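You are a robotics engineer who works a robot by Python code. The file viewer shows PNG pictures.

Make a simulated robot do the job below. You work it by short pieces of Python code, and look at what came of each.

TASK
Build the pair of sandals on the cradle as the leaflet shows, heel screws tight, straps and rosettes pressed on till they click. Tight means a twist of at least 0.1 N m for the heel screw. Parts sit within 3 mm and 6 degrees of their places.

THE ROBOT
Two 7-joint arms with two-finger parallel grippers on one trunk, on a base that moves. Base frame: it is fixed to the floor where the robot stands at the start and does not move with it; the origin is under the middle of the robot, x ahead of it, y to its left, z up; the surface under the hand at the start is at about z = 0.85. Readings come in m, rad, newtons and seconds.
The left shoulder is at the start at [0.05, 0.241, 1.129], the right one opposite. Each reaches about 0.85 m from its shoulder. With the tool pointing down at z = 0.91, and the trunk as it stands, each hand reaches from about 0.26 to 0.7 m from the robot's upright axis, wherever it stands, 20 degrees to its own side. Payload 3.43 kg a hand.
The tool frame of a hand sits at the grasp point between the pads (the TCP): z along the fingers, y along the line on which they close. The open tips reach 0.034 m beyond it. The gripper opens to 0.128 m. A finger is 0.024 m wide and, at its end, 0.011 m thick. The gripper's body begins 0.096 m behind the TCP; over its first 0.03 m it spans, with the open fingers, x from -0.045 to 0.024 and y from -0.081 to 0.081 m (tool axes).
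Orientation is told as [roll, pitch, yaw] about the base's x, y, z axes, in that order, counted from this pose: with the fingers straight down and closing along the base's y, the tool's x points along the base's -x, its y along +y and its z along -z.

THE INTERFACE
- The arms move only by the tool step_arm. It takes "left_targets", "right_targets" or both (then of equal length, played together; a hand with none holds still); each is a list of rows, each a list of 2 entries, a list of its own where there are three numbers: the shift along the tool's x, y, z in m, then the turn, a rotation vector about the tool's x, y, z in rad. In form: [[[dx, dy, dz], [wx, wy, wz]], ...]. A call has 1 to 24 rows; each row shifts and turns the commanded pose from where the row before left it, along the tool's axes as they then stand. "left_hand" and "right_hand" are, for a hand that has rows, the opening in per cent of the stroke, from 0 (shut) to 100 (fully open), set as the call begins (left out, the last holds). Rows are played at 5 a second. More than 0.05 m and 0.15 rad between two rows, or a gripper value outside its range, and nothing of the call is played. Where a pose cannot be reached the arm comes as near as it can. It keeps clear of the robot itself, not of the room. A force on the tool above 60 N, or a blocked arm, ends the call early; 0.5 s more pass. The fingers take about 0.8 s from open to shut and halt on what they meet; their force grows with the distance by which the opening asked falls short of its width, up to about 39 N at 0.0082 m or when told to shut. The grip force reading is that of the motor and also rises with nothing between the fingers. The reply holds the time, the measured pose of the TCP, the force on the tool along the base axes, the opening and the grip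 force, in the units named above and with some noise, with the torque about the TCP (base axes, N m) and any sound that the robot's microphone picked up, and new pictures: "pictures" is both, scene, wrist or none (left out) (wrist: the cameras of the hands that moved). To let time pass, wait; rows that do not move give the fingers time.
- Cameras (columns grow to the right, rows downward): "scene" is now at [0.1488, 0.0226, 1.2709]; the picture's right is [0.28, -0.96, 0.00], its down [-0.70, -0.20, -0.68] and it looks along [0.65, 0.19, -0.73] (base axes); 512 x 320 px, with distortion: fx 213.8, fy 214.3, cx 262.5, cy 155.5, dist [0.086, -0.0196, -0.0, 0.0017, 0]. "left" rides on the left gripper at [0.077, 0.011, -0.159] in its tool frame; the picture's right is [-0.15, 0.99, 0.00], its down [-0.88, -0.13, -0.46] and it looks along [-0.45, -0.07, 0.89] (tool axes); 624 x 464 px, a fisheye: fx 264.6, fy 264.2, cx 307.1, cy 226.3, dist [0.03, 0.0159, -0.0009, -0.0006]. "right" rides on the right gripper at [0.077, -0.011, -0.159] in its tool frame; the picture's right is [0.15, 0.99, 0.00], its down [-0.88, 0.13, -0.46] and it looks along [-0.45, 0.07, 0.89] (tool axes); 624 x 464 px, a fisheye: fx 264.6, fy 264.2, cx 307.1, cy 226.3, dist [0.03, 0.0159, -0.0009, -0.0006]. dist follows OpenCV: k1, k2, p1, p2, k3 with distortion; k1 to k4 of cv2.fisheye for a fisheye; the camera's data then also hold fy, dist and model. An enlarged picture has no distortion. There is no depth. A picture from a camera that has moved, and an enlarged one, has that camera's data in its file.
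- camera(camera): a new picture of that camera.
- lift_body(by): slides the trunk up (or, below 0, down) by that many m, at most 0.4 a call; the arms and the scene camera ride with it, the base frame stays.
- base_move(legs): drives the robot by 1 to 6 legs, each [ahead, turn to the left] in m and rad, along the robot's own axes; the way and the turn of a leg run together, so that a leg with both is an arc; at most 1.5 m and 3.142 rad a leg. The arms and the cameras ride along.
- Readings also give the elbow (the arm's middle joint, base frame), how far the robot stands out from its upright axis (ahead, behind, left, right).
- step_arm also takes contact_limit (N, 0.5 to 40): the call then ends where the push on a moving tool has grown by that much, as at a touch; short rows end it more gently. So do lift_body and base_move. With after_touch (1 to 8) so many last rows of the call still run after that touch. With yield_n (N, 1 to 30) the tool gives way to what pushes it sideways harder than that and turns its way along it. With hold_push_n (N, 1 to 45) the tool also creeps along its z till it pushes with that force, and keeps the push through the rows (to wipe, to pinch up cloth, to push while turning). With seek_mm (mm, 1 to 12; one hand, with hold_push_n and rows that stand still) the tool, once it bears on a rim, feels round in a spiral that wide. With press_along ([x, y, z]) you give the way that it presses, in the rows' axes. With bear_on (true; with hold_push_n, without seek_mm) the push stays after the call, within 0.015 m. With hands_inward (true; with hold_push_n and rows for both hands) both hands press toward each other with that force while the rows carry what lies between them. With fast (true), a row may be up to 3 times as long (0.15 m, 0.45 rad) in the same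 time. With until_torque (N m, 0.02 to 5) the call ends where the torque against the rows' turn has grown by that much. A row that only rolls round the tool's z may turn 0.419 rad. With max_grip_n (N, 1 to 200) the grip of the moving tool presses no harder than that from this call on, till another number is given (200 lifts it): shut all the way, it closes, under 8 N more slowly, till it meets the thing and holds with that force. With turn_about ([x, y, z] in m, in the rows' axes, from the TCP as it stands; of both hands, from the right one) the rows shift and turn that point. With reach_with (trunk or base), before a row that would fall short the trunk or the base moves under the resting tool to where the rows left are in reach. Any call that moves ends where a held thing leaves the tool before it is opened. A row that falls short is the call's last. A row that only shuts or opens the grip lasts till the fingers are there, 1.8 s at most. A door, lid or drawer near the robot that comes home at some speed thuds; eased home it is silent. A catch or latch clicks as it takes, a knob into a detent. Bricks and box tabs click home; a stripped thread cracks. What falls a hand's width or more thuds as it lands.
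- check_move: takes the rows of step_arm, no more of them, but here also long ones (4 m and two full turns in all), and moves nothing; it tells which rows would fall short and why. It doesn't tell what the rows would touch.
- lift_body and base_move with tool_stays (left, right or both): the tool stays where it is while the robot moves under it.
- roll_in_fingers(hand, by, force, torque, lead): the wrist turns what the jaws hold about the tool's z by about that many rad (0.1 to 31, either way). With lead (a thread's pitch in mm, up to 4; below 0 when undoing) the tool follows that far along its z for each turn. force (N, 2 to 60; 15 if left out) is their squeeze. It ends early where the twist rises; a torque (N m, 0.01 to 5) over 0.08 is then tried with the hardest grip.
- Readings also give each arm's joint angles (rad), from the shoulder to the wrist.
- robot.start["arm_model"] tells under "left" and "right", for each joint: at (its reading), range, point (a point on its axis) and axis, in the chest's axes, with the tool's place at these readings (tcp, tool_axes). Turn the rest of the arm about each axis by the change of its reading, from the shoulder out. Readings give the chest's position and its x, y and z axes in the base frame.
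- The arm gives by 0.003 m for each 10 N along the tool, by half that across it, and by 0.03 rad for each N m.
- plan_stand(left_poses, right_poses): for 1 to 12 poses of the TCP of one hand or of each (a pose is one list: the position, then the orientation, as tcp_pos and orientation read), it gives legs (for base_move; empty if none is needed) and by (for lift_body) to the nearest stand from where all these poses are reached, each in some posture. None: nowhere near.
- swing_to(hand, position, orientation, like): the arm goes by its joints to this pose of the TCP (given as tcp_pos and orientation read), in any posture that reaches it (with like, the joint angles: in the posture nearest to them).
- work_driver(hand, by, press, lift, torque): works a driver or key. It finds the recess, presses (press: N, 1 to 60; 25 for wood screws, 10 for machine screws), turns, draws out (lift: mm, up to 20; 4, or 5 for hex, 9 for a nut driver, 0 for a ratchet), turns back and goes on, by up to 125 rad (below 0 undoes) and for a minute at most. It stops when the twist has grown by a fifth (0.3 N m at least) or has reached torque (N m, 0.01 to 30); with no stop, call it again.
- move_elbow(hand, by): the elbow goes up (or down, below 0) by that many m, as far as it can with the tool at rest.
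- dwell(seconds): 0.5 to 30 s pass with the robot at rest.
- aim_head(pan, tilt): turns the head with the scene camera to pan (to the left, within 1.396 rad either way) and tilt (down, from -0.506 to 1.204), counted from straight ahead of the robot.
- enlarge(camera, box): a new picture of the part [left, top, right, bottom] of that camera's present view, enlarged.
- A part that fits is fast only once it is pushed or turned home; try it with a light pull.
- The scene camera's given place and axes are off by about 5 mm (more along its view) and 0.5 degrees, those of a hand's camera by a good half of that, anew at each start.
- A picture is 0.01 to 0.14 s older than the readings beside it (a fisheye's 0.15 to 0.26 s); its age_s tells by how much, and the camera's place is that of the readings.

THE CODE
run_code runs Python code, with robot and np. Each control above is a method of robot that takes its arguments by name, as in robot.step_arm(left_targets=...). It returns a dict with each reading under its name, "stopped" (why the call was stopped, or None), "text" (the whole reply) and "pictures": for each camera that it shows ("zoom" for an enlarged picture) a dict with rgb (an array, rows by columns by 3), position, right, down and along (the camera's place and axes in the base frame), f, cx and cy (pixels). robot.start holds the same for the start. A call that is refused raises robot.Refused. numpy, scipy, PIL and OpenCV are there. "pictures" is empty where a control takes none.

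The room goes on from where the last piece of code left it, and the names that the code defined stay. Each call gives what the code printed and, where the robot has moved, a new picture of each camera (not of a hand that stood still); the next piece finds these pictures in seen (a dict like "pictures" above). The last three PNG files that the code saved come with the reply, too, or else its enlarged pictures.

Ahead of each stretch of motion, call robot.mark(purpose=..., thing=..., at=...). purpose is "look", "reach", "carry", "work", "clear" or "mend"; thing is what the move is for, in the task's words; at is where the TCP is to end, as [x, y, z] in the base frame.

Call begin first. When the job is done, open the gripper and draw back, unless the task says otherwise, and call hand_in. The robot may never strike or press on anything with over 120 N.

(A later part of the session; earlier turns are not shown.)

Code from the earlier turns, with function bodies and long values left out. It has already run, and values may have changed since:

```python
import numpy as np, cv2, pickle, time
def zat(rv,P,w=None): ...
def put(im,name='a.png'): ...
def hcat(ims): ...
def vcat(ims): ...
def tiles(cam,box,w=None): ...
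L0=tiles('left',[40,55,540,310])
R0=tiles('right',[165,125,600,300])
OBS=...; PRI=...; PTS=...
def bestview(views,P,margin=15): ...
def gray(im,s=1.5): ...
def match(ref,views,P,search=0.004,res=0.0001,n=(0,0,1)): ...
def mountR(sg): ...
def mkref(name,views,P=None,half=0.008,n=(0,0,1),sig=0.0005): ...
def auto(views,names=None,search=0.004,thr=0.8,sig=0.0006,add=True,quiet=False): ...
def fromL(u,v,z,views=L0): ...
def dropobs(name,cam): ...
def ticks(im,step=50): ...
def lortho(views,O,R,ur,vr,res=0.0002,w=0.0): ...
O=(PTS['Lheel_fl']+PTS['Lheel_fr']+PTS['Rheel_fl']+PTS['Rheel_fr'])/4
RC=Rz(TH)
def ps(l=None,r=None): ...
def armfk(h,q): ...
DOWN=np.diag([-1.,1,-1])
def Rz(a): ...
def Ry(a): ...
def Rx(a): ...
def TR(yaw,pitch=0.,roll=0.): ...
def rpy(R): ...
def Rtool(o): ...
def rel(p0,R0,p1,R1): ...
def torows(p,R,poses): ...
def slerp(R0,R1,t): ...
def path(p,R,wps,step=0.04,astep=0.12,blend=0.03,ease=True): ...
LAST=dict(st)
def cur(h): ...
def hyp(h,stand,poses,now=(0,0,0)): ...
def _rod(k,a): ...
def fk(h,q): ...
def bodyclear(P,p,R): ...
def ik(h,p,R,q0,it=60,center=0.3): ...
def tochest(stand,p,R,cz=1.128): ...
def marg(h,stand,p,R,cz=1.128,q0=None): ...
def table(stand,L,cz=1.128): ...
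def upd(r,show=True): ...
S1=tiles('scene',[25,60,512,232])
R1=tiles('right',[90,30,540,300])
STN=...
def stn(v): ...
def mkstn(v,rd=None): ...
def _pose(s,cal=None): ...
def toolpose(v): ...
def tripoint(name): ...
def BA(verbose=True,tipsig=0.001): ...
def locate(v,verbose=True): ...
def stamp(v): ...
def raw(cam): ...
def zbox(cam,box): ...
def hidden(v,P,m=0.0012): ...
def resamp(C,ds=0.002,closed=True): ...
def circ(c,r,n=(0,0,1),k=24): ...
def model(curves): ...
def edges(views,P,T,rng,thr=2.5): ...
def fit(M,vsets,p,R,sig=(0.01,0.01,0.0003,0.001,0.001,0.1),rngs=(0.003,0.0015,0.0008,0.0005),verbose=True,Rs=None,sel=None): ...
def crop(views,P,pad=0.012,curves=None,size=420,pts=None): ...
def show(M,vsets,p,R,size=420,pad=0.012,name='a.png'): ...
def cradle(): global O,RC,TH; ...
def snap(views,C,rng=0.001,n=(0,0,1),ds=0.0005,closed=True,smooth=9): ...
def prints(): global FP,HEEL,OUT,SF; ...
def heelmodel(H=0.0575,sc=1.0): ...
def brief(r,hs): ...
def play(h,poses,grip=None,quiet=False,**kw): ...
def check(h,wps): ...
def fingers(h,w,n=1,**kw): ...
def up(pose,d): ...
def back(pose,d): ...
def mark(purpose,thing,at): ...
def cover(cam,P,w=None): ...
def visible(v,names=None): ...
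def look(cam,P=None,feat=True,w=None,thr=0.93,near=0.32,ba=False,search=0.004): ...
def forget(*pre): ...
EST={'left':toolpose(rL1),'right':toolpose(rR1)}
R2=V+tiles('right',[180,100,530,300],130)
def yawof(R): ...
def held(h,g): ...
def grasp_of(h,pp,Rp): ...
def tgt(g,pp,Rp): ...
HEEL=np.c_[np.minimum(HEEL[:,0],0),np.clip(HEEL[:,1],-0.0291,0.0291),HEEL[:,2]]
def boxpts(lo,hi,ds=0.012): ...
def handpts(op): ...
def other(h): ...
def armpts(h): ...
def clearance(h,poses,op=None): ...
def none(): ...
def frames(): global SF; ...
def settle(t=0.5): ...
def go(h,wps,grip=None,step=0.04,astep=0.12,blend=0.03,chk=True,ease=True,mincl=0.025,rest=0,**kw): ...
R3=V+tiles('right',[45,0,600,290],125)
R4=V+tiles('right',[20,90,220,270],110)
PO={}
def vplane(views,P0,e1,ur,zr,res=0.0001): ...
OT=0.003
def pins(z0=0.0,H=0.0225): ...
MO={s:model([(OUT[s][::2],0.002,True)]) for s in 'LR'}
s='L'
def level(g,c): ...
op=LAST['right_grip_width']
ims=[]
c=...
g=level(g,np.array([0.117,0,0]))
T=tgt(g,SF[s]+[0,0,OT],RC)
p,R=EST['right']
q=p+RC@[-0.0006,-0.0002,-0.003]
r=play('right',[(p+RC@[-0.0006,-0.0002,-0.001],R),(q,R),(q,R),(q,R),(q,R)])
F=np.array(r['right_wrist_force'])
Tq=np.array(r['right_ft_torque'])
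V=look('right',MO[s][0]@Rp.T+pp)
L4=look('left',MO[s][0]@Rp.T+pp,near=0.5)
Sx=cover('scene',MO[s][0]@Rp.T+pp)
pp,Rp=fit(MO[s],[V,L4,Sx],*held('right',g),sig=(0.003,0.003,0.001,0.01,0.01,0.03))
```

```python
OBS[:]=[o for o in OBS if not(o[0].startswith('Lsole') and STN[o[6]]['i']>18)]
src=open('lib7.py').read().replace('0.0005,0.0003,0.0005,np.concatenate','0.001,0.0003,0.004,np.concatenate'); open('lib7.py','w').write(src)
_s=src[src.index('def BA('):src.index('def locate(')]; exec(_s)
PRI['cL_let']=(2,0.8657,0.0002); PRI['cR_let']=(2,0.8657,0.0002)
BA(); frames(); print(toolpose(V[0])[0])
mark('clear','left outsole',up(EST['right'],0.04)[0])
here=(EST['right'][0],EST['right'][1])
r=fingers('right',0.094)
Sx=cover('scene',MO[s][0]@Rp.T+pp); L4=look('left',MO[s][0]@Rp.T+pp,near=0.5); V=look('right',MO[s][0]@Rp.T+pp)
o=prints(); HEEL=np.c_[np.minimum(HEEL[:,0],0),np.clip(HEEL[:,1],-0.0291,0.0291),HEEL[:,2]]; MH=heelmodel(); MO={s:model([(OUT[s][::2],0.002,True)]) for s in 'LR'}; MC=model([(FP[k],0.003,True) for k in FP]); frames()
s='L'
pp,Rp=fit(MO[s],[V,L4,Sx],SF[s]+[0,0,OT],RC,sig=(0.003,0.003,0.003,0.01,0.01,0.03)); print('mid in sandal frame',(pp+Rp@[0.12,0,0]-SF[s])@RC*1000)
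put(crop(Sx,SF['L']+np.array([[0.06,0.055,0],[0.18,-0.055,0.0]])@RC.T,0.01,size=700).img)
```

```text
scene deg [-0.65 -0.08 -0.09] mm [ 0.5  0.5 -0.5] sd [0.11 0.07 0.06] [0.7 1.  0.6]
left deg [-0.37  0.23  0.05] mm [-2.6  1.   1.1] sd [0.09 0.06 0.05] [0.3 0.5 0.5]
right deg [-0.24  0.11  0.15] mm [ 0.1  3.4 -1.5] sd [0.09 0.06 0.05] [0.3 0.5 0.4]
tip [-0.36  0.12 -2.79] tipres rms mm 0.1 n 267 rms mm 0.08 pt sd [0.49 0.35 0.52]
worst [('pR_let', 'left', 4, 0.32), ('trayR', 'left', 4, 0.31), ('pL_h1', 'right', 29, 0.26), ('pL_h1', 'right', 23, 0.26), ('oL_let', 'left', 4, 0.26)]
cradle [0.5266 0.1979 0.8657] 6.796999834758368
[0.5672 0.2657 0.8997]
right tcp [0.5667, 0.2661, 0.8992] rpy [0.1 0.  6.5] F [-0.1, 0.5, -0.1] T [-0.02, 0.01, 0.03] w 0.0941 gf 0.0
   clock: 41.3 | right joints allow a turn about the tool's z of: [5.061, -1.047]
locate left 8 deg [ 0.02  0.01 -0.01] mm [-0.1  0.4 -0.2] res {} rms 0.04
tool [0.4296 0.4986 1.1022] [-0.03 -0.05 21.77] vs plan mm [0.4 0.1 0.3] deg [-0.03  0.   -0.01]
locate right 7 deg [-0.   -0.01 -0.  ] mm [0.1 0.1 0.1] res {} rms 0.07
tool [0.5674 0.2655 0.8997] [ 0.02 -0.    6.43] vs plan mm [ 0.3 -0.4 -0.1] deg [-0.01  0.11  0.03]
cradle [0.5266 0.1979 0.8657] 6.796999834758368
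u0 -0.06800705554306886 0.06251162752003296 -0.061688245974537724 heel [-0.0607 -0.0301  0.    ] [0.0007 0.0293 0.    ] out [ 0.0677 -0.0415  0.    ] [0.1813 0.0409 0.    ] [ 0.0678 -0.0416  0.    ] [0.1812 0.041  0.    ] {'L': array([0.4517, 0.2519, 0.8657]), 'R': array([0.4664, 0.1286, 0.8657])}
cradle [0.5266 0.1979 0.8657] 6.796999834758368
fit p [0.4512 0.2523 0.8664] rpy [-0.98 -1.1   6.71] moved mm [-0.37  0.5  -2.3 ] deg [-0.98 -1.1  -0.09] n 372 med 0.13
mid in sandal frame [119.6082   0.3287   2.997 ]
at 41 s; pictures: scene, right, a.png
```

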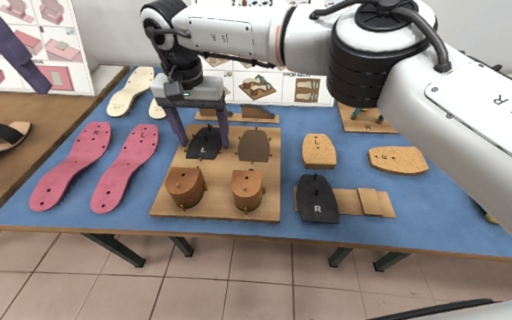

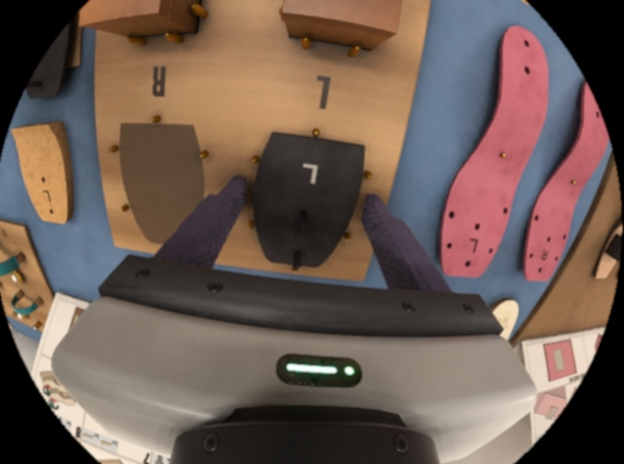

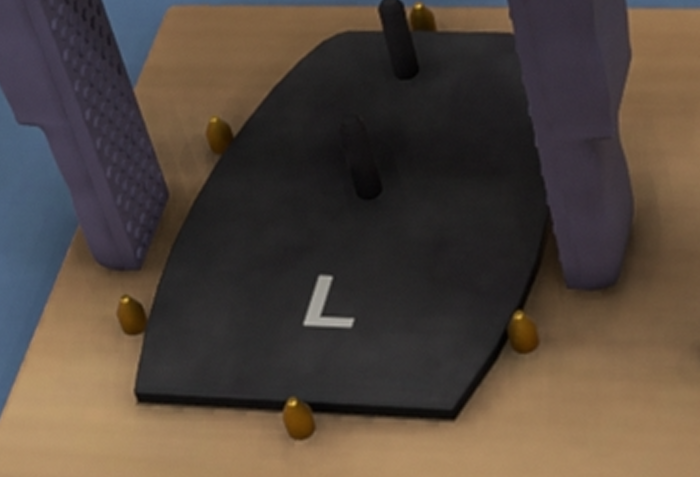

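```python
s='R'
PO[s]=fit(MO[s],[S1,R0,R1,R2,R4,L0],PO[s][0]+[0,0,0.0028],PO[s][1],sig=(0.01,0.01,0.002,0.0005,0.0005,0.05)); PO[s]=(PO[s][0],Rz(yawof(PO[s][1])))
GO_=np.array([0.117,-0.0003,-OT-0.002+0.034]); g=(GO_,DOWN); G=tgt(g,*PO[s])
here=EST['right']
mark('reach','right outsole',G[0])
via=(np.array([0.57,0.02,here[0][2]+0.05]),here[1])
r=go('right',[up(here,0.05),via,up(G,0.055),up(G,0.035)],blend=0.04,rest=2)
V=look('right',MO[s][0]@PO[s][1].T+PO[s][0])
po=fit(MO[s],[V],*PO[s],sig=(0.003,0.003,0.0005,0.002,0.002,0.03)); show(MO[s],[V],*po,size=350)
```

```text
fit p [ 0.3446 -0.03    0.864 ] rpy [0.04 0.01 6.86] moved mm [ 0.03 -0.   -0.15] deg [ 0.04  0.01 -0.02] n 1028 med 0.14
right tcp [0.4595, -0.0167, 0.9258] rpy [ 0.2 -0.1  7. ] F [-0.3, 0.1, -0.7] T [-0.01, 0.02, -0.03] w 0.0941 gf 0.1
   clock: 44.2 | right joints allow a turn about the tool's z of: [4.712, -1.396]
locate right 2 deg [-0.04 -0.01 -0.03] mm [ 0.4 -0.6 -0.4] res {} rms 0.08
tool [ 0.461  -0.0176  0.9258] [ 0.2  -0.03  6.88] vs plan mm [ 0.3 -1.3 -2.3] deg [ 0.2  -0.01  0.03]
fit p [ 0.3444 -0.0299  0.8636] rpy [-0.   -0.12  6.79] moved mm [-0.12  0.14 -0.43] deg [-0.   -0.12 -0.07] n 168 med 0.04
at 44 s; pictures: scene, right, a.png
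```

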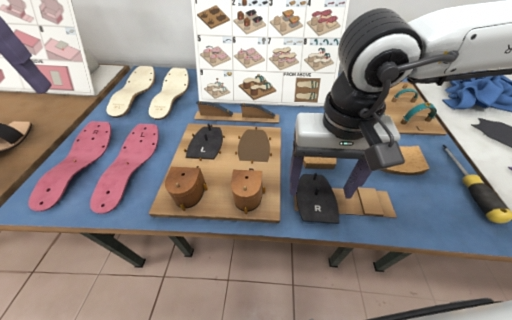

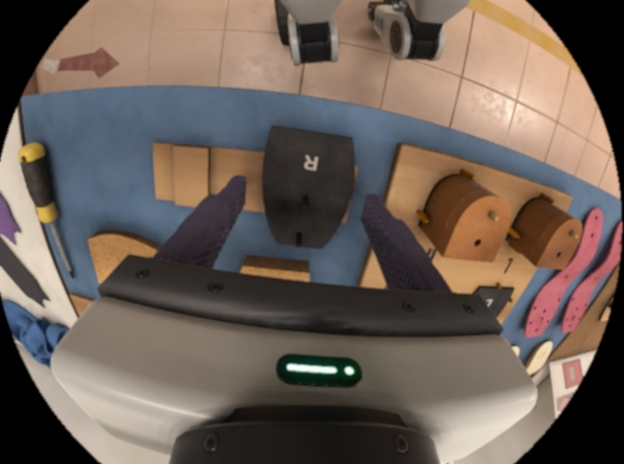

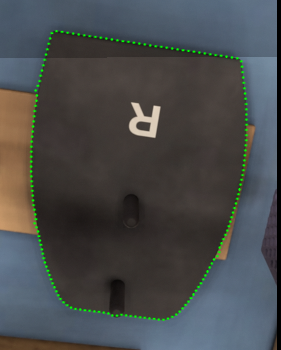

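```python
PO[s]=(np.r_[po[0][:2],0.8638],Rz(yawof(po[1]))); G=tgt(g,*PO[s])
r=go('right',[G],step=0.02,quiet=True)
r=fingers('right',0.0)
forget('oR_')
T=tgt(g,SF[s]+[0,0,OT],RC)
mark('carry','right outsole',T[0])
via=(np.array([0.575,0.0,T[0][2]+0.04]),T[1])
r=go('right',[up(G,0.04),via,up(T,0.04),up(T,0.016)],blend=0.04,rest=2)
forget('Rsole_')
pp,Rp=held('right',g)
V=look('right',MO[s][0]@Rp.T+pp); L4=look('left',MO[s][0]@Rp.T+pp,near=0.5)
pp,Rp=fit(MO[s],[V,L4],*held('right',g),sig=(0.003,0.003,0.001,0.003,0.003,0.03))
g=level(grasp_of('right',pp,Rp),np.array([0.117,0,0])); print(g[0],np.degrees(rpy(g[1])),(pp+Rp@[0.12,0,0]-SF[s])@RC*1000)
put(hcat([show(MO[s],[V],pp,Rp,name=None),show(MC,[V],O,RC,name=None,size=500)]))
```

```text
right tcp [0.4587, -0.0156, 0.8934] rpy [-0.4  0.   7. ] F [0.3, -0.6, -0.2] T [-0.03, -0.02, -0.04] w 0.0811 gf 23.1
   clock: 46.4 | right joints allow a turn about the tool's z of: [4.538, -1.396]
right tcp [0.5807, 0.1449, 0.9134] rpy [-0.4 -0.1  7. ] F [-0.2, -1.1, -0.3] T [0.02, 0.04, 0.01] w 0.0811 gf 22.3
   clock: 48.8 | right joints allow a turn about the tool's z of: [5.061, -1.047]
locate right 7 deg [ 0.    0.02 -0.07] mm [-0.1 -0.5 -0.6] res {} rms 0.07
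tool [0.5812 0.1436 0.9128] [-0.38 -0.02  6.89] vs plan mm [-1.4  1.6 -0.9] deg [-0.37 -0.06  0.09]
locate left 7 deg [ 0.02  0.01 -0.02] mm [-0.1  0.2 -0.1] res {} rms 0.04
tool [0.4296 0.4985 1.1021] [-0.03 -0.05 21.76] vs plan mm [-0.  -0.1 -0.1] deg [-0.01  0.   -0.01]
fit p [0.4656 0.13   0.8841] rpy [ 0.21 -0.03  6.63] moved mm [0.67 0.28 0.36] deg [ 0.59 -0.01 -0.26] n 240 med 0.11
[ 0.1163 -0.0001  0.0286] [0.    0.    0.257] [119.4898   1.2803  18.4632]
at 49 s; pictures: scene, right, a.png
```

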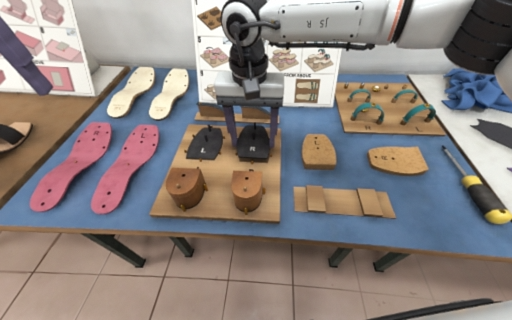

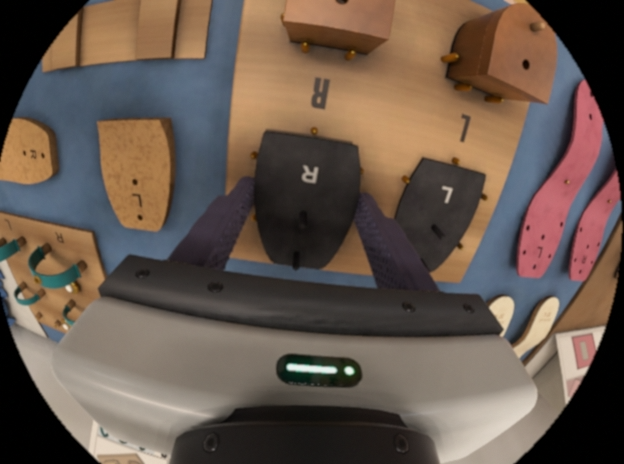

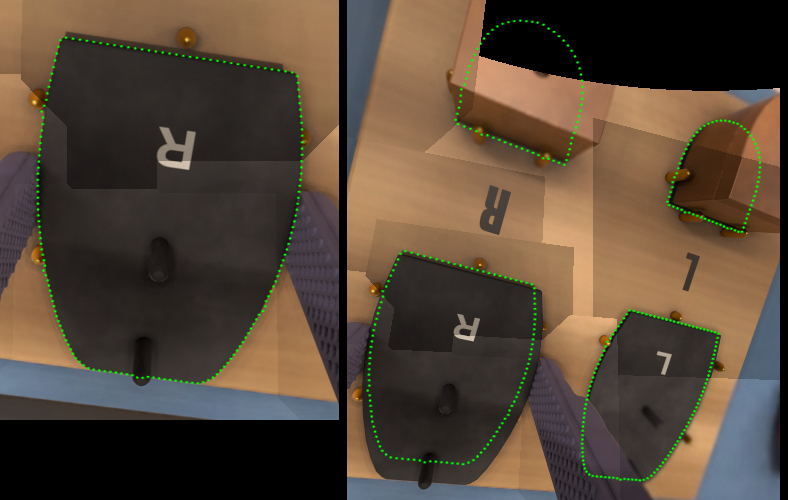

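```python
T=tgt(g,SF[s]+[0,0,OT],RC); T=(np.r_[T[0][:2],0.8997],T[1])
r=go('right',[up(T,0.009),up(T,-0.0003)],step=0.004,blend=0.002,contact_limit=5,ease=False)
mark('clear','right outsole',up(T,0.04)[0])
r=fingers('right',0.094)
Sx=cover('scene',np.vstack([MO[k][0]@RC.T+SF[k] for k in 'LR'])); L4=look('left',np.vstack([MO[k][0]@RC.T+SF[k] for k in 'LR']),near=0.5); V=look('right',np.vstack([MO[k][0]@RC.T+SF[k] for k in 'LR']))
R5=V+tiles('right',[0,100,190,320],105)
pp,Rp=fit(MO[s],[V,L4,Sx],SF[s]+[0,0,OT],RC,sig=(0.003,0.003,0.003,0.003,0.003,0.03)); print('mid in sandal frame',(pp+Rp@[0.12,0,0]-SF[s])@RC*1000)
a=crop(Sx,np.array([SF['L']+RC@[0.06,0.05,0],SF['R']+RC@[0.18,-0.05,0.0]]),0.015,size=900).img
hl=PTS['pL_h2']; hr=PTS['pR_h2']
dL=PTS['pL_h1']-hl; dR=PTS['pR_h1']-hr; print(hl,hr,np.linalg.norm(dL),np.linalg.norm(dR),np.degrees(np.arctan2(dL[1],dL[0])),np.degrees(np.arctan2(dR[1],dR[0])))
PP={k:(h-Rz(np.arctan2(d[1],d[0]))@[0.128,0,0],Rz(np.arctan2(d[1],d[0]))) for k,h,d in (('L',hl,dL),('R',hr,dR))}
put(a,'a.png')
put(vcat([hcat([show(MO[k],vs,*PP[k],name=None,size=330)]) for k,vs in (('L',[S1,R1,R3,R5]),('R',[S1,R1,R2,L0]))]),'b.png')
```

```text
right tcp [0.5814, 0.1416, 0.9002] rpy [-0.1  0.1  6.9] F [0.5, -1.0, 2.2] T [0.09, -0.06, -0.04] w 0.0811 gf 21.8
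   clock: 50.1 | right joints allow a turn about the tool's z of: [5.061, -1.047]
right tcp [0.5813, 0.1413, 0.9002] rpy [-0.1  0.1  6.9] F [0.0, -0.9, 2.4] T [-0.01, 0.01, 0.0] w 0.0937 gf 0.1
   clock: 50.9 | right joints allow a turn about the tool's z of: [5.061, -1.047]
locate left 7 deg [ 0.02  0.01 -0.01] mm [-0.1  0.3 -0.2] res {} rms 0.04
tool [0.4294 0.4985 1.1022] [-0.03 -0.06 21.77] vs plan mm [-0.2 -0.   0.1] deg [ 0.01 -0.01  0.01]
locate right 6 deg [ 0.04  0.02 -0.01] mm [-0.   0.1 -0.7] res {} rms 0.07
tool [0.5822 0.1414 0.8995] [-0.02  0.04  6.88] vs plan mm [ 0.3 -0.8  0.1] deg [-0.02  0.04 -0.17]
fit p [0.4666 0.1281 0.8691] rpy [0.2  0.01 6.76] moved mm [ 0.17 -0.41  0.46] deg [ 0.2   0.01 -0.03] n 450 med 0.12
mid in sandal frame [120.1697  -0.4814   3.4473]
[ 0.6121 -0.0184  0.8615] [ 0.6087 -0.1939  0.8616] 0.03826889965299349 0.03807601523728679 8.255718919155886 93.2801017347824
at 51 s; pictures: scene, right, a.png, b.png
```

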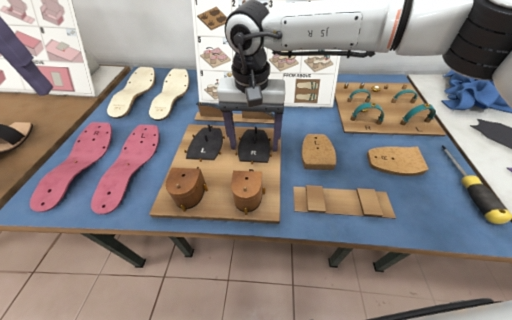

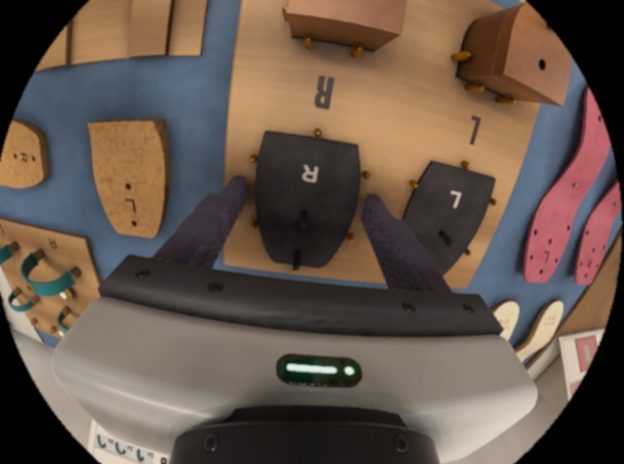

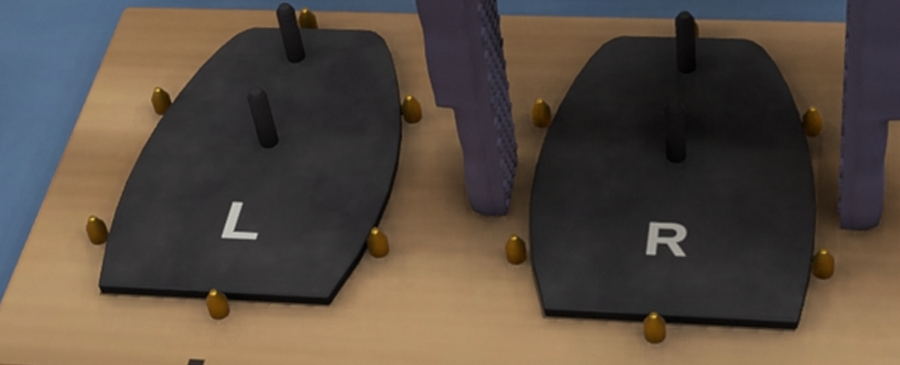

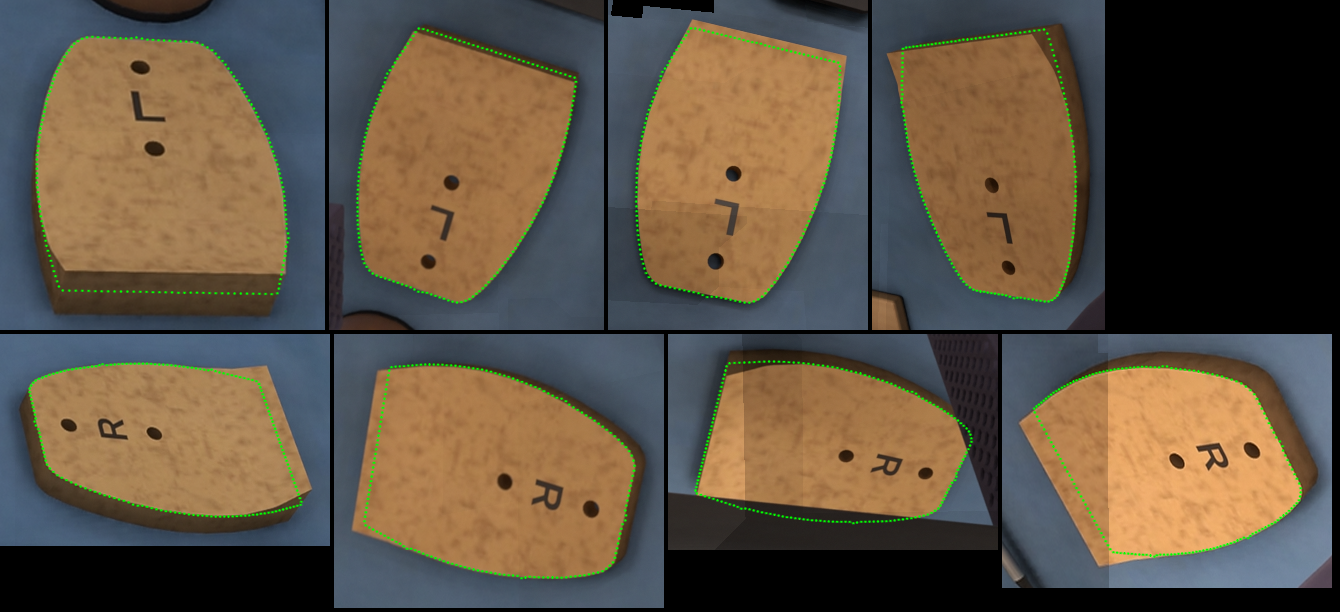

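```python
OUTP={'R':(np.r_[pp[:2],0.8687],Rz(yawof(Rp)))}
pp,Rp=fit(MO['L'],[V,L4,Sx],SF['L']+[0,0,OT],RC,sig=(0.003,0.003,0.003,0.001,0.001,0.03)); print('L mid',(pp+Rp@[0.12,0,0]-SF['L'])@RC*1000)
OUTP['L']=(np.r_[pp[:2],0.8687],Rz(yawof(Rp)))
def arc(C,mask):
    """the longest run of a closed outline where mask holds"""
    i=np.argmin(mask); C=np.roll(C,-i,0); m=np.roll(mask,-i); return C[m]
PT=0.0116
MP={k:model([(arc(OUT[k],OUT[k][:,0]>0.1)[::2],0.002,False)]+[(circ([u,0,0],0.0032),0.0008,True) for u in (0.128,0.166)]) for k in 'LR'}
for k,vs in (('L',[S1,R1,R3,R5]),('R',[S1,R1,R2,L0])):
    p_,R_=fit(MP[k],vs,*PP[k],sig=(0.003,0.003,0.002,0.001,0.001,0.03)); PP[k]=(p_,Rz(yawof(R_)))
s='L'; g=(np.array([0.117,-0.0003,-PT+0.003+0.034]),DOWN); G=tgt(g,*PP[s])
here=EST['right']
mark('reach','left platform',G[0])
r=go('right',[up(here,0.05),up(G,0.055),up(G,0.03)],grip=0.10,blend=0.03,rest=2)
V=look('right',MP[s][0]@PP[s][1].T+PP[s][0])
po=fit(MP[s],[V],*PP[s],sig=(0.003,0.003,0.0005,0.002,0.002,0.03)); show(MP[s],[V],*po,size=400)
```

```text
fit p [0.4518 0.2515 0.8689] rpy [ 0.04 -0.07  6.85] moved mm [ 0.09 -0.29  0.21] deg [ 0.04 -0.07  0.06] n 415 med 0.18
L mid [120.0895  -0.1692   3.3595]
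fit p [ 0.4855 -0.0368  0.8618] rpy [0.02 0.08 8.44] moved mm [ 0.05 -0.03  0.35] deg [0.02 0.08 0.19] n 601 med 0.09
fit p [ 0.6161 -0.3213  0.8616] rpy [-0.08 -0.01 93.19] moved mm [ 0.42 -0.11  0.01] deg [-0.08 -0.01 -0.09] n 543 med 0.09
right tcp [0.6012, -0.0193, 0.9164] rpy [0.  0.2 8.4] F [-0.1, 0.1, 0.0] T [-0.02, 0.01, 0.0] w 0.0998 gf 0.0
   clock: 52.8 | right joints allow a turn about the tool's z of: [5.236, -0.873]
locate right 7 deg [ 0.01  0.01 -0.02] mm [-0.2  0.1 -0.2] res {} rms 0.05
tool [ 0.602  -0.0196  0.916 ] [0.04 0.21 8.31] vs plan mm [ 0.7  0.4 -1.2] deg [ 0.01  0.21 -0.14]
fit p [ 0.4856 -0.0368  0.8616] rpy [0.09 0.11 8.46] moved mm [ 0.14  0.02 -0.21] deg [0.09 0.11 0.02] n 152 med 0.07
at 53 s; pictures: scene, right, a.png
```

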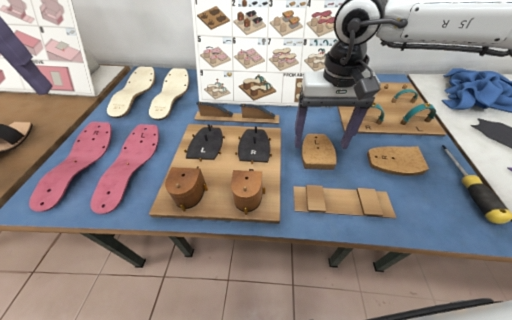

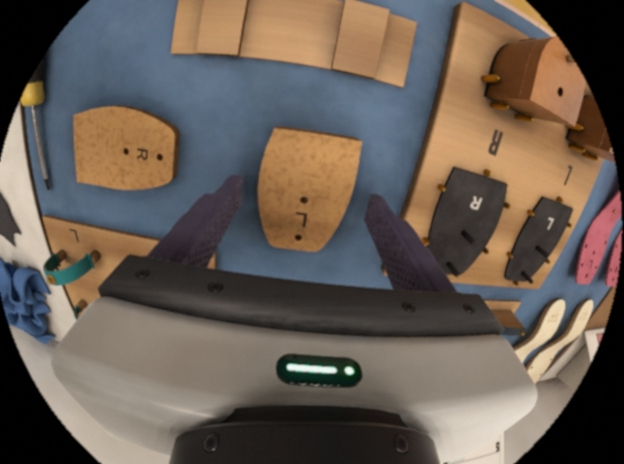

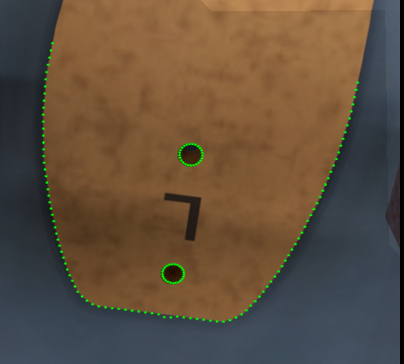

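```python
def newfeat(name,P,vsets,half=0.008,n=(0,0,1)):
    mkref(name,vsets[0],np.asarray(P,float),half,n)
    for vs in vsets[1:]:
        if name in visible(vs[0],[name]): auto(vs,[name],search=0.003,thr=0.9,quiet=True)
    k=sum(o[0]==name for o in OBS)
    if k>1: PTS[name]=tripoint(name)
    print(name,k,PTS[name],np.round((PTS[name]-P)*1000,1))
Sx=look('scene',np.array([SF[k]+RC@[u,0,z] for k in 'LR' for u,z in ((-0.018,0.056),(0.095,0.003))])); L4=look('left',np.array([SF[k]+RC@[u,0,z] for k in 'LR' for u,z in ((-0.018,0.056),(0.095,0.003))]),near=0.5)
Vh=cover('right',np.array([SF[k]+RC@[u,0,z] for k in 'LR' for u,z in ((-0.018,0.056),(0.095,0.003))]))
for k in 'LR':
    newfeat('hh'+k,SF[k]+RC@[-0.018,0,0.0563],[L4,Sx,Vh],0.006); newfeat('ol'+k,SF[k]+RC@[0.0945,0,0.003],[L4,Sx,Vh],0.010)
PP[s]=(np.r_[po[0][:2],0.8617],Rz(yawof(po[1]))); G=tgt(g,*PP[s])
r=go('right',[G],step=0.02,quiet=True)
r=fingers('right',0.0)
forget('pL_','olL')
TP=lambda k:(OUTP[k][0]+[0,0,PT],OUTP[k][1])
T=tgt(g,*TP(s))
mark('carry','left platform',T[0])
r=go('right',[up(G,0.06),up(T,0.042),up(T,0.028)],blend=0.02,rest=2)
pp,Rp=held('right',g)
V=look('right',MP[s][0]@Rp.T+pp); L4=look('left',MP[s][0]@Rp.T+pp,near=0.5)
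pp,Rp=fit(MP[s],[V,L4],*held('right',g),sig=(0.003,0.003,0.001,0.003,0.003,0.03))
g=level(grasp_of('right',pp,Rp),np.array([0.147,0,0])); print(g[0],np.degrees(rpy(g[1])),(pp+Rp@[0.147,0,0]-OUTP[s][0])@OUTP[s][1]*1000)
put(hcat([show(MP[s],[V,L4],pp,Rp,name=None),show(MO[s],[L4],*OUTP[s],name=None)]))
```

```text
locate scene 12 deg [ 0. -0.  0.] mm [-0.   0.1 -0. ] res {} rms 0.06
locate left 7 deg [0.02 0.02 0.01] mm [-0.1  0.5 -0.4] res {} rms 0.07
tool [0.4296 0.4988 1.102 ] [-0.03 -0.05 21.79] vs plan mm [ 0.2  0.3 -0.2] deg [-0.    0.01  0.02]
hhL 2 [0.4335 0.2505 0.9232] [-0.2  0.8  1.2]
olL 1 [0.5455 0.263  0.8687] [0. 0. 0.]
hhR 3 [0.4481 0.1276 0.9233] [-0.3  1.2  1.3]
olR 3 [0.5596 0.1406 0.8698] [-0.6  1.   1.1]
right tcp [0.6, -0.0206, 0.8871] rpy [ 0.  -0.3  8.8] F [-1.0, -0.8, 0.9] T [0.0, -0.02, 0.02] w 0.0813 gf 21.9
   clock: 55.2 | right joints allow a turn about the tool's z of: [5.061, -0.873]
right tcp [0.5631, 0.2658, 0.9351] rpy [-0.1 -0.3  7.1] F [-0.8, 0.1, -0.2] T [-0.01, 0.0, 0.03] w 0.081 gf 22.6
   clock: 57.7 | right joints allow a turn about the tool's z of: [5.061, -1.047]
locate right 5 deg [-0.05 -0.03 -0.01] mm [ 0.9 -0.2 -0.3] res {} rms 0.08
tool [0.5647 0.2654 0.9348] [-0.04 -0.29  7.11] vs plan mm [-3.2  0.2  1.1] deg [-0.01 -0.29  0.26]
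locate left 10 deg [ 0.02  0.   -0.03] mm [ 0.1 -0.1 -0.2] res {} rms 0.07
tool [0.4298 0.4983 1.1022] [-0.03 -0.06 21.75] vs plan mm [ 0.2 -0.5  0.1] deg [ 0.   -0.01 -0.04]
fit p [0.449  0.2513 0.9095] rpy [0.19 0.02 7.02] moved mm [0.27 0.02 0.66] deg [ 0.24  0.31 -0.09] n 141 med 0.09
[ 0.1167 -0.0001  0.0255] [0.     0.     0.0889] [144.1964   0.5124  40.702 ]
at 58 s; pictures: scene, right, a.png
```

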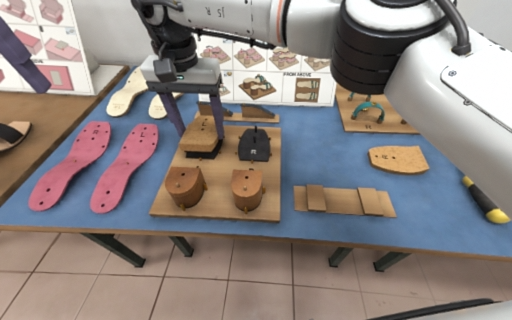

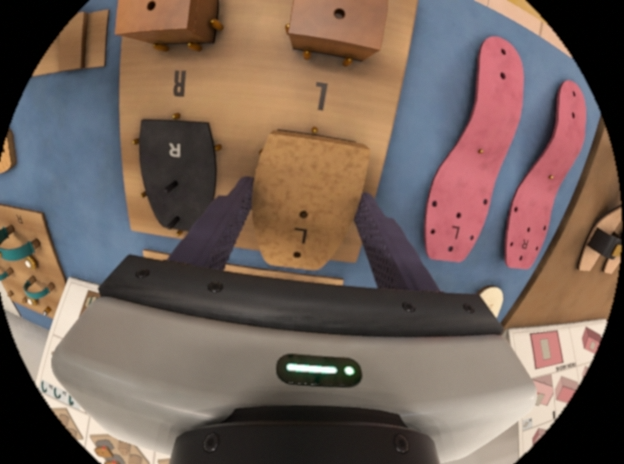

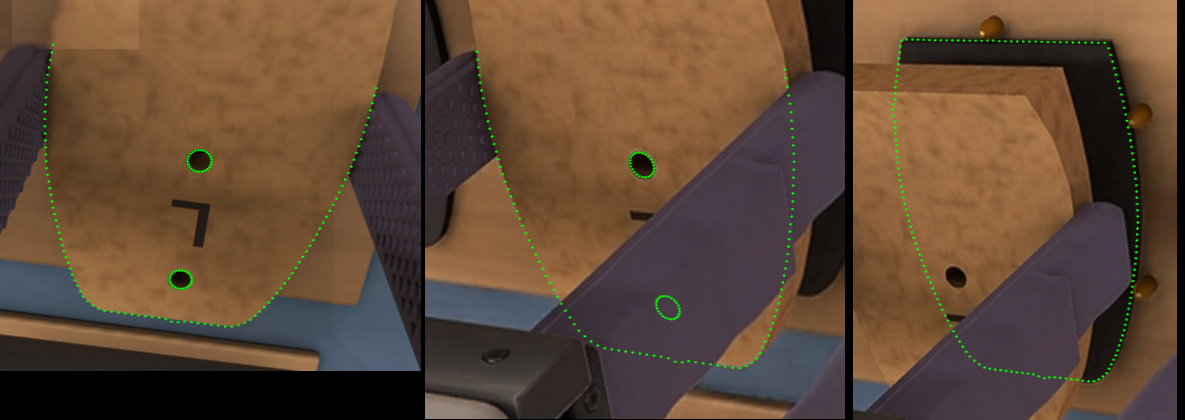

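```python
OT=0.0036
for k in 'LR': OUTP[k]=(np.r_[OUTP[k][0][:2],0.8657+OT],OUTP[k][1])
T=tgt(g,*TP(s))
r=go('right',[up(T,0.026),up(T,-0.002)],step=0.004,blend=0.001,contact_limit=7,ease=False,rest=2)
pp,Rp=held('right',g)
V=look('right',MP[s][0]@Rp.T+pp)
pp,Rp=fit(MP[s],[V],*held('right',g),sig=(0.003,0.003,0.001,0.003,0.003,0.03)); print((pp+Rp@[0.147,0,0]-OUTP[s][0])@OUTP[s][1]*1000)
Sx=cover('scene',MP[s][0]@Rp.T+pp)
put(crop(Sx,SF['L']+np.array([[0.06,0.055,0],[0.18,-0.055,0.03]])@RC.T,0.01,size=600).img)
```

```text
right tcp [0.5678, 0.2639, 0.9076] rpy [-0.1  0.3  6.8] F [-2.2, -1.5, 0.5] T [0.03, 0.0, -0.02] w 0.081 gf 22.8
   clock: 60.2 | right joints allow a turn about the tool's z of: [5.061, -1.047] | stopped in row 10 (right hand): the force on the tool changed by as much as was asked; the commanded pose now lies on the row's line, as far along as the tool got
locate right 4 deg [ 0.01 -0.01 -0.06] mm [ 0.3  1.3 -0.5] res {} rms 0.11
tool [0.569  0.2654 0.9069] [-0.07  0.29  6.65] vs plan mm [ 1.2  1.5 -0.7] deg [-0.01 -0.   -0.11]
fit p [0.4526 0.2519 0.8824] rpy [ 0.05 -0.    6.72] moved mm [-0.31 -0.27  0.44] deg [ 0.12 -0.29  0.16] n 111 med 0.05
[147.9106  -0.0992  13.0819]
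at 60 s; pictures: scene, right, a.png
```

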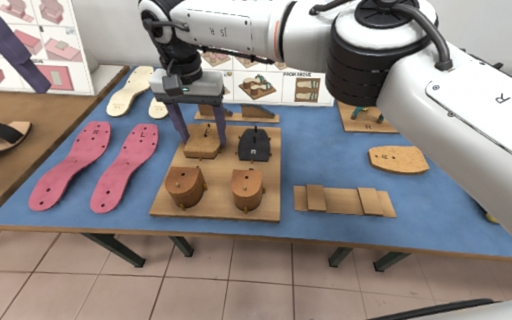

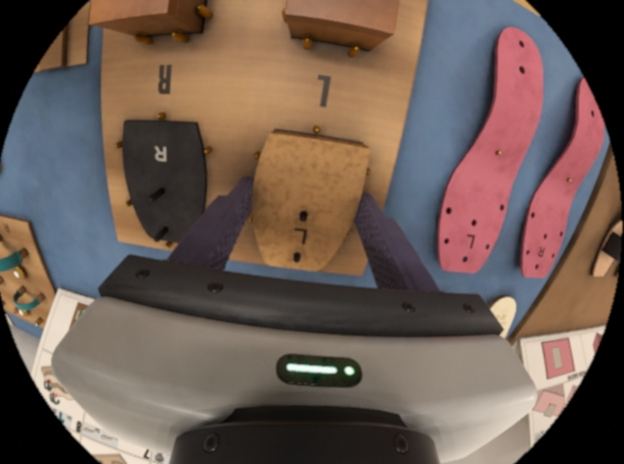

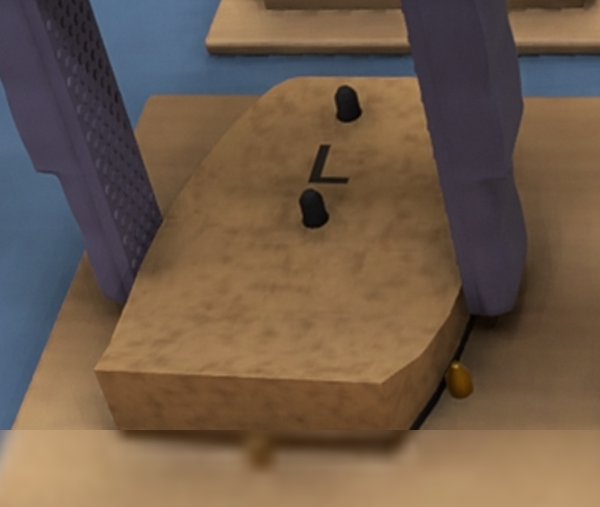

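```python
C=OUT['R']; print('toe flat',C[C[:,0]>0.1806][:,1].min(),C[C[:,0]>0.1806][:,1].max())
here=EST['right']
mark('clear','left platform',up(here,0.05)[0])
r=fingers('right',0.096,quiet=True)
s='R'; g=(np.array([0.1245,0.017,-PT+0.003+0.034]),TR(-np.pi/2)); G=tgt(g,*PP[s])
mark('reach','right platform',G[0])
r=go('right',[up(here,0.045),up(G,0.065),up(G,0.03)],grip=0.128,blend=0.03,rest=2)
V=look('right',MP[s][0]@PP[s][1].T+PP[s][0])
po=fit(MP[s],[V],*PP[s],sig=(0.003,0.003,0.0005,0.002,0.002,0.03))
Sx=look('scene',np.vstack([MP['L'][0]@RC.T+TP('L')[0],MO['R'][0]@RC.T+OUTP['R'][0]])); L4=look('left',np.vstack([MP['L'][0]@RC.T+TP('L')[0],MO['R'][0]@RC.T+OUTP['R'][0]]),near=0.5)
pl=fit(MP['L'],[Sx,L4],*TP('L'),sig=(0.003,0.003,0.003,0.01,0.01,0.03)); print((pl[0]+pl[1]@[0.147,0,0]-SF['L'])@RC*1000)
oR=fit(MO['R'],[Sx,L4],*OUTP['R'],sig=(0.003,0.003,0.001,0.001,0.001,0.03)); print((oR[0]+oR[1]@[0.147,0,0]-SF['R'])@RC*1000)
put(hcat([show(MP[s],[V],*po,size=400,name=None),show(MP['L'],[Sx,L4],*pl,size=400,name=None)]))
```

```text
toe flat -0.0019976738759127574 0.0017511009602774394
right tcp [0.5923, -0.1983, 0.9159] rpy [ 0.3 -0.1  3.4] F [0.0, -0.1, 0.5] T [-0.03, 0.01, -0.06] w 0.1278 gf 0.1
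   clock: 64.7 | right joints allow a turn about the tool's z of: [5.236, -0.698]
locate right 3 deg [-0.02  0.   -0.01] mm [-0.  -0.5 -0. ] res {} rms 0.04
tool [ 0.5929 -0.1985  0.9159] [ 0.29 -0.13  3.37] vs plan mm [ 0.7 -0.6 -1.2] deg [ 0.3  -0.12  0.18]
fit p [ 0.6164 -0.3212  0.8615] rpy [ 0.04  0.07 93.25] moved mm [ 0.05 -0.27 -0.1 ] deg [0.04 0.07 0.06] n 152 med 0.05
locate scene 11 deg [-0. -0. -0.] mm [-0.1  0.1  0. ] res {} rms 0.05
locate left 10 deg [ 0.02  0.02 -0.  ] mm [-0.1  0.3 -0.2] res {} rms 0.05
tool [0.4295 0.4986 1.1021] [-0.03 -0.05 21.78] vs plan mm [-0.3  0.3 -0. ] deg [-0.01  0.02  0.03]
fit p [0.4522 0.2521 0.8815] rpy [0.11 0.04 6.64] moved mm [0.54 0.53 0.59] deg [ 0.11  0.04 -0.21] n 279 med 0.07
[147.6317  -0.1493  15.7243]
fit p [0.4666 0.1285 0.8694] rpy [0.15 0.07 6.62] moved mm [0.05 0.37 0.07] deg [ 0.15  0.07 -0.14] n 342 med 0.13
[147.2213  -0.4868   3.5062]
at 65 s; pictures: scene, right, a.png
```

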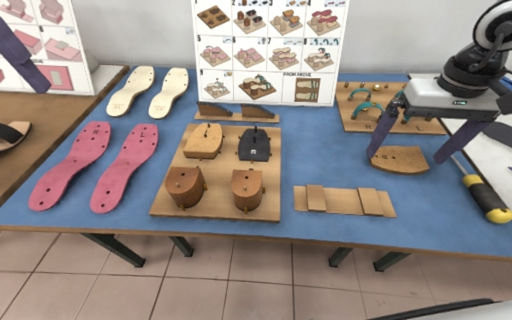

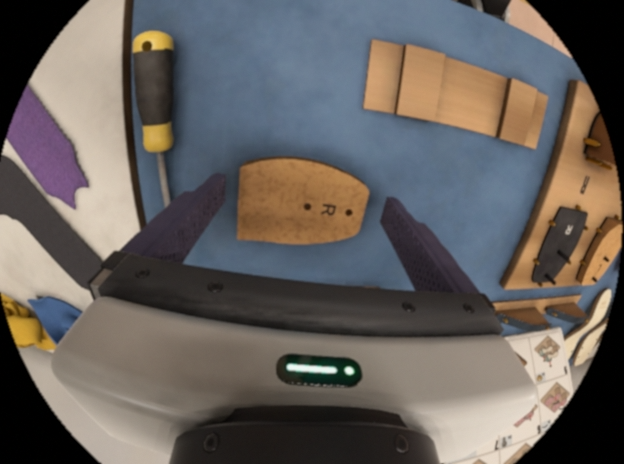

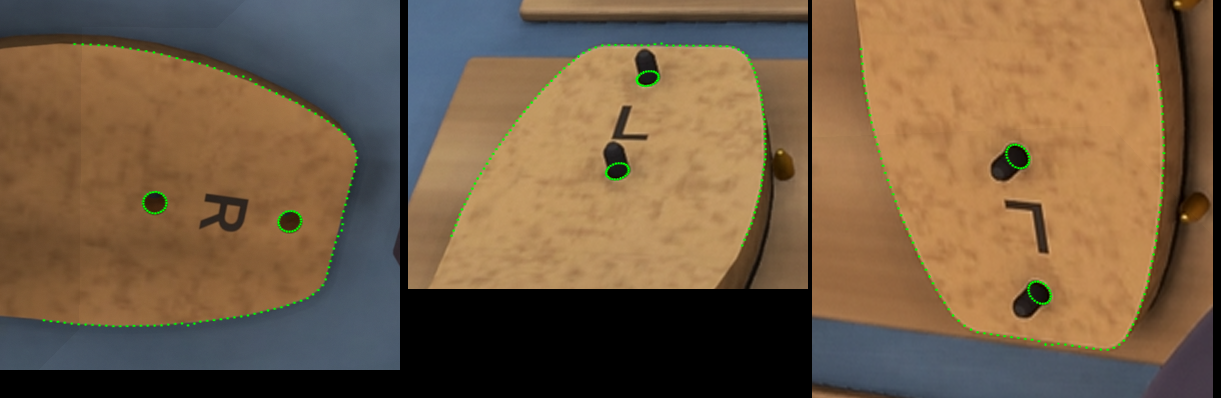

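```python
R6=V+tiles('right',[110,15,230,250],105)
OUTP['R']=(np.r_[oR[0][:2],0.8657+OT],Rz(yawof(oR[1])))
PP[s]=(np.r_[po[0][:2],0.8617],Rz(yawof(po[1]))); G=tgt(g,*PP[s])
r=go('right',[G],step=0.02,quiet=True)
r=fingers('right',0.0)
forget('pR_','olR')
T=tgt(g,*TP(s))
mark('carry','right platform',T[0])
r=go('right',[up(G,0.06),up(T,0.042),up(T,0.028)],blend=0.02,astep=0.14,rest=2)
pp,Rp=held('right',g)
V=look('right',MP[s][0]@Rp.T+pp); L4=look('left',MP[s][0]@Rp.T+pp,near=0.5); Sx=cover('scene',MP[s][0]@Rp.T+pp)
pp,Rp=fit(MP[s],[V,L4,Sx],*held('right',g),sig=(0.003,0.003,0.001,0.003,0.003,0.03))
g=level(grasp_of('right',pp,Rp),np.array([0.147,0,0])); print(g[0],np.degrees(rpy(g[1])),(pp+Rp@[0.147,0,0]-OUTP[s][0])@OUTP[s][1]*1000)
put(hcat([show(MP[s],[V,L4,Sx],pp,Rp,name=None,size=360)]))
```

```text
right tcp [0.5906, -0.197, 0.8877] rpy [-0.3  0.2  3. ] F [-0.6, 0.6, 0.2] T [-0.01, 0.03, 0.01] w 0.1109 gf 22.9
   clock: 66.9 | right joints allow a turn about the tool's z of: [5.236, -0.698]
right tcp [0.5889, 0.1595, 0.934] rpy [ -0.1  -0.2 -83.4] F [0.3, 0.3, -0.4] T [-0.02, 0.0, -0.01] w 0.1109 gf 23.0
   clock: 70.2 | right joints allow a turn about the tool's z of: [3.665, -2.618]
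locate right 3 deg [-0.   -0.03 -0.05] mm [ 0.5  0.7 -0.4] res {} rms 0.12
tool [0.5894 0.16   0.9338] [ -0.05  -0.21 -83.45] vs plan mm [ 1.2  0.3 -0.5] deg [-0.22  0.03 -0.08]
locate left 11 deg [ 0.05  0.02 -0.02] mm [ 0.2  0.  -0.4] res {'olL': 0.28} rms 0.15
tool [0.4299 0.4983 1.102 ] [-0.   -0.06 21.77] vs plan mm [ 0.3 -0.3 -0.1] deg [ 0.03 -0.   -0.01]
fit p [0.4682 0.1286 0.9083] rpy [-0.16 -0.03  6.53] moved mm [ 0.53 -0.31 -0.28] deg [ 0.05 -0.09 -0.01] n 349 med 0.1
[0.124  0.0173 0.0255] [  0.       0.     -89.9869] [148.6657  -0.2946  39.111 ]
at 70 s; pictures: scene, right, a.png
```

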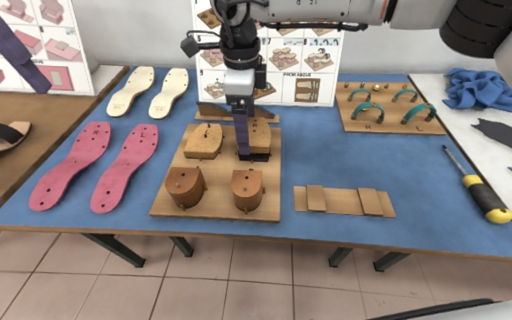

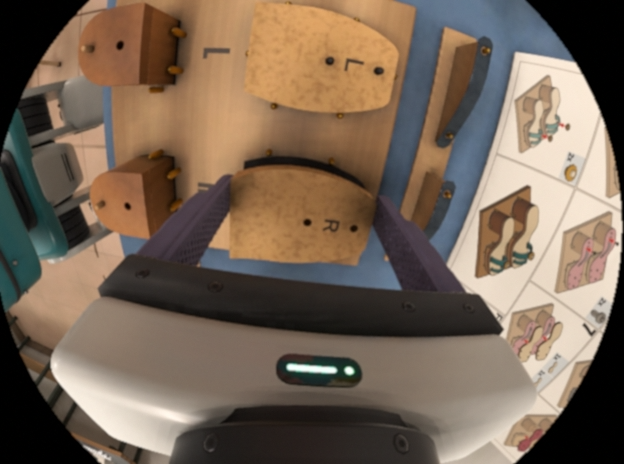

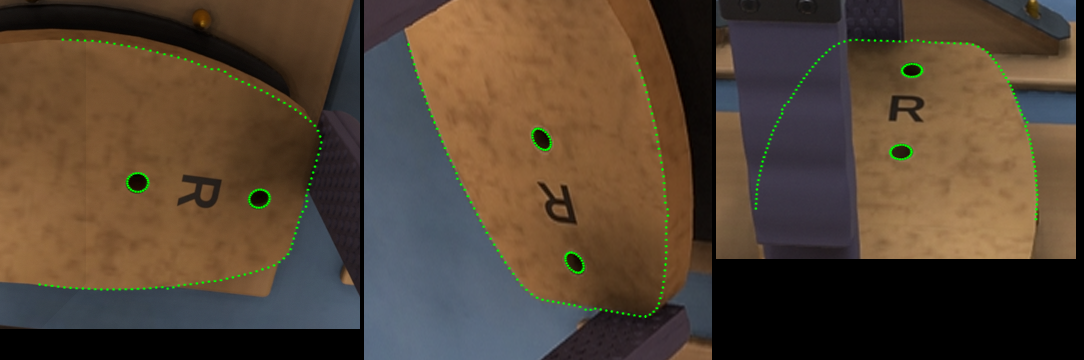

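```python
R7=V+tiles('right',[70,0,600,290],125)
T=tgt(g,*TP(s))
r=go('right',[up(T,0.026),up(T,-0.002)],step=0.004,blend=0.001,contact_limit=7,ease=False,rest=2)
pp,Rp=held('right',g)
V=look('right',MP[s][0]@Rp.T+pp); L4=look('left',MP[s][0]@Rp.T+pp,near=0.5)
pp,Rp=fit(MP[s],[V,L4],*held('right',g),sig=(0.003,0.003,0.001,0.003,0.003,0.03)); print((pp+Rp@[0.147,0,0]-SF[s])@RC*1000)
show(MP[s],[V,L4],pp,Rp,size=400)
```

```text
right tcp [0.5867, 0.16, 0.9073] rpy [ -0.3   0.2 -83.4] F [0.8, 0.0, 0.1] T [0.0, 0.04, 0.03] w 0.1109 gf 22.9
   clock: 72.6 | right joints allow a turn about the tool's z of: [3.491, -2.618] | stopped in row 10 (right hand): the force on the tool changed by as much as was asked; the commanded pose now lies on the row's line, as far along as the tool got
locate right 3 deg [ 0.03 -0.04 -0.01] mm [ 1.2  0.8 -0.4] res {} rms 0.05
tool [0.5881 0.161  0.907 ] [ -0.23   0.09 -83.35] vs plan mm [ 1.4  1.  -0.3] deg [-0.07 -0.06  0.01]
locate left 10 deg [ 0.02  0.01 -0.01] mm [ 0.   0.2 -0.4] res {} rms 0.05
tool [0.4296 0.4987 1.1018] [-0.04 -0.05 21.78] vs plan mm [-0.3  0.3 -0.2] deg [-0.03 -0.    0.01]
fit p [0.4668 0.1295 0.8821] rpy [0.08 0.22 6.59] moved mm [-0.04  0.07  0.04] deg [-0.02 -0.01 -0.05] n 246 med 0.08
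[147.5865   0.4601  15.827 ]
at 73 s; pictures: scene, right, a.png
```

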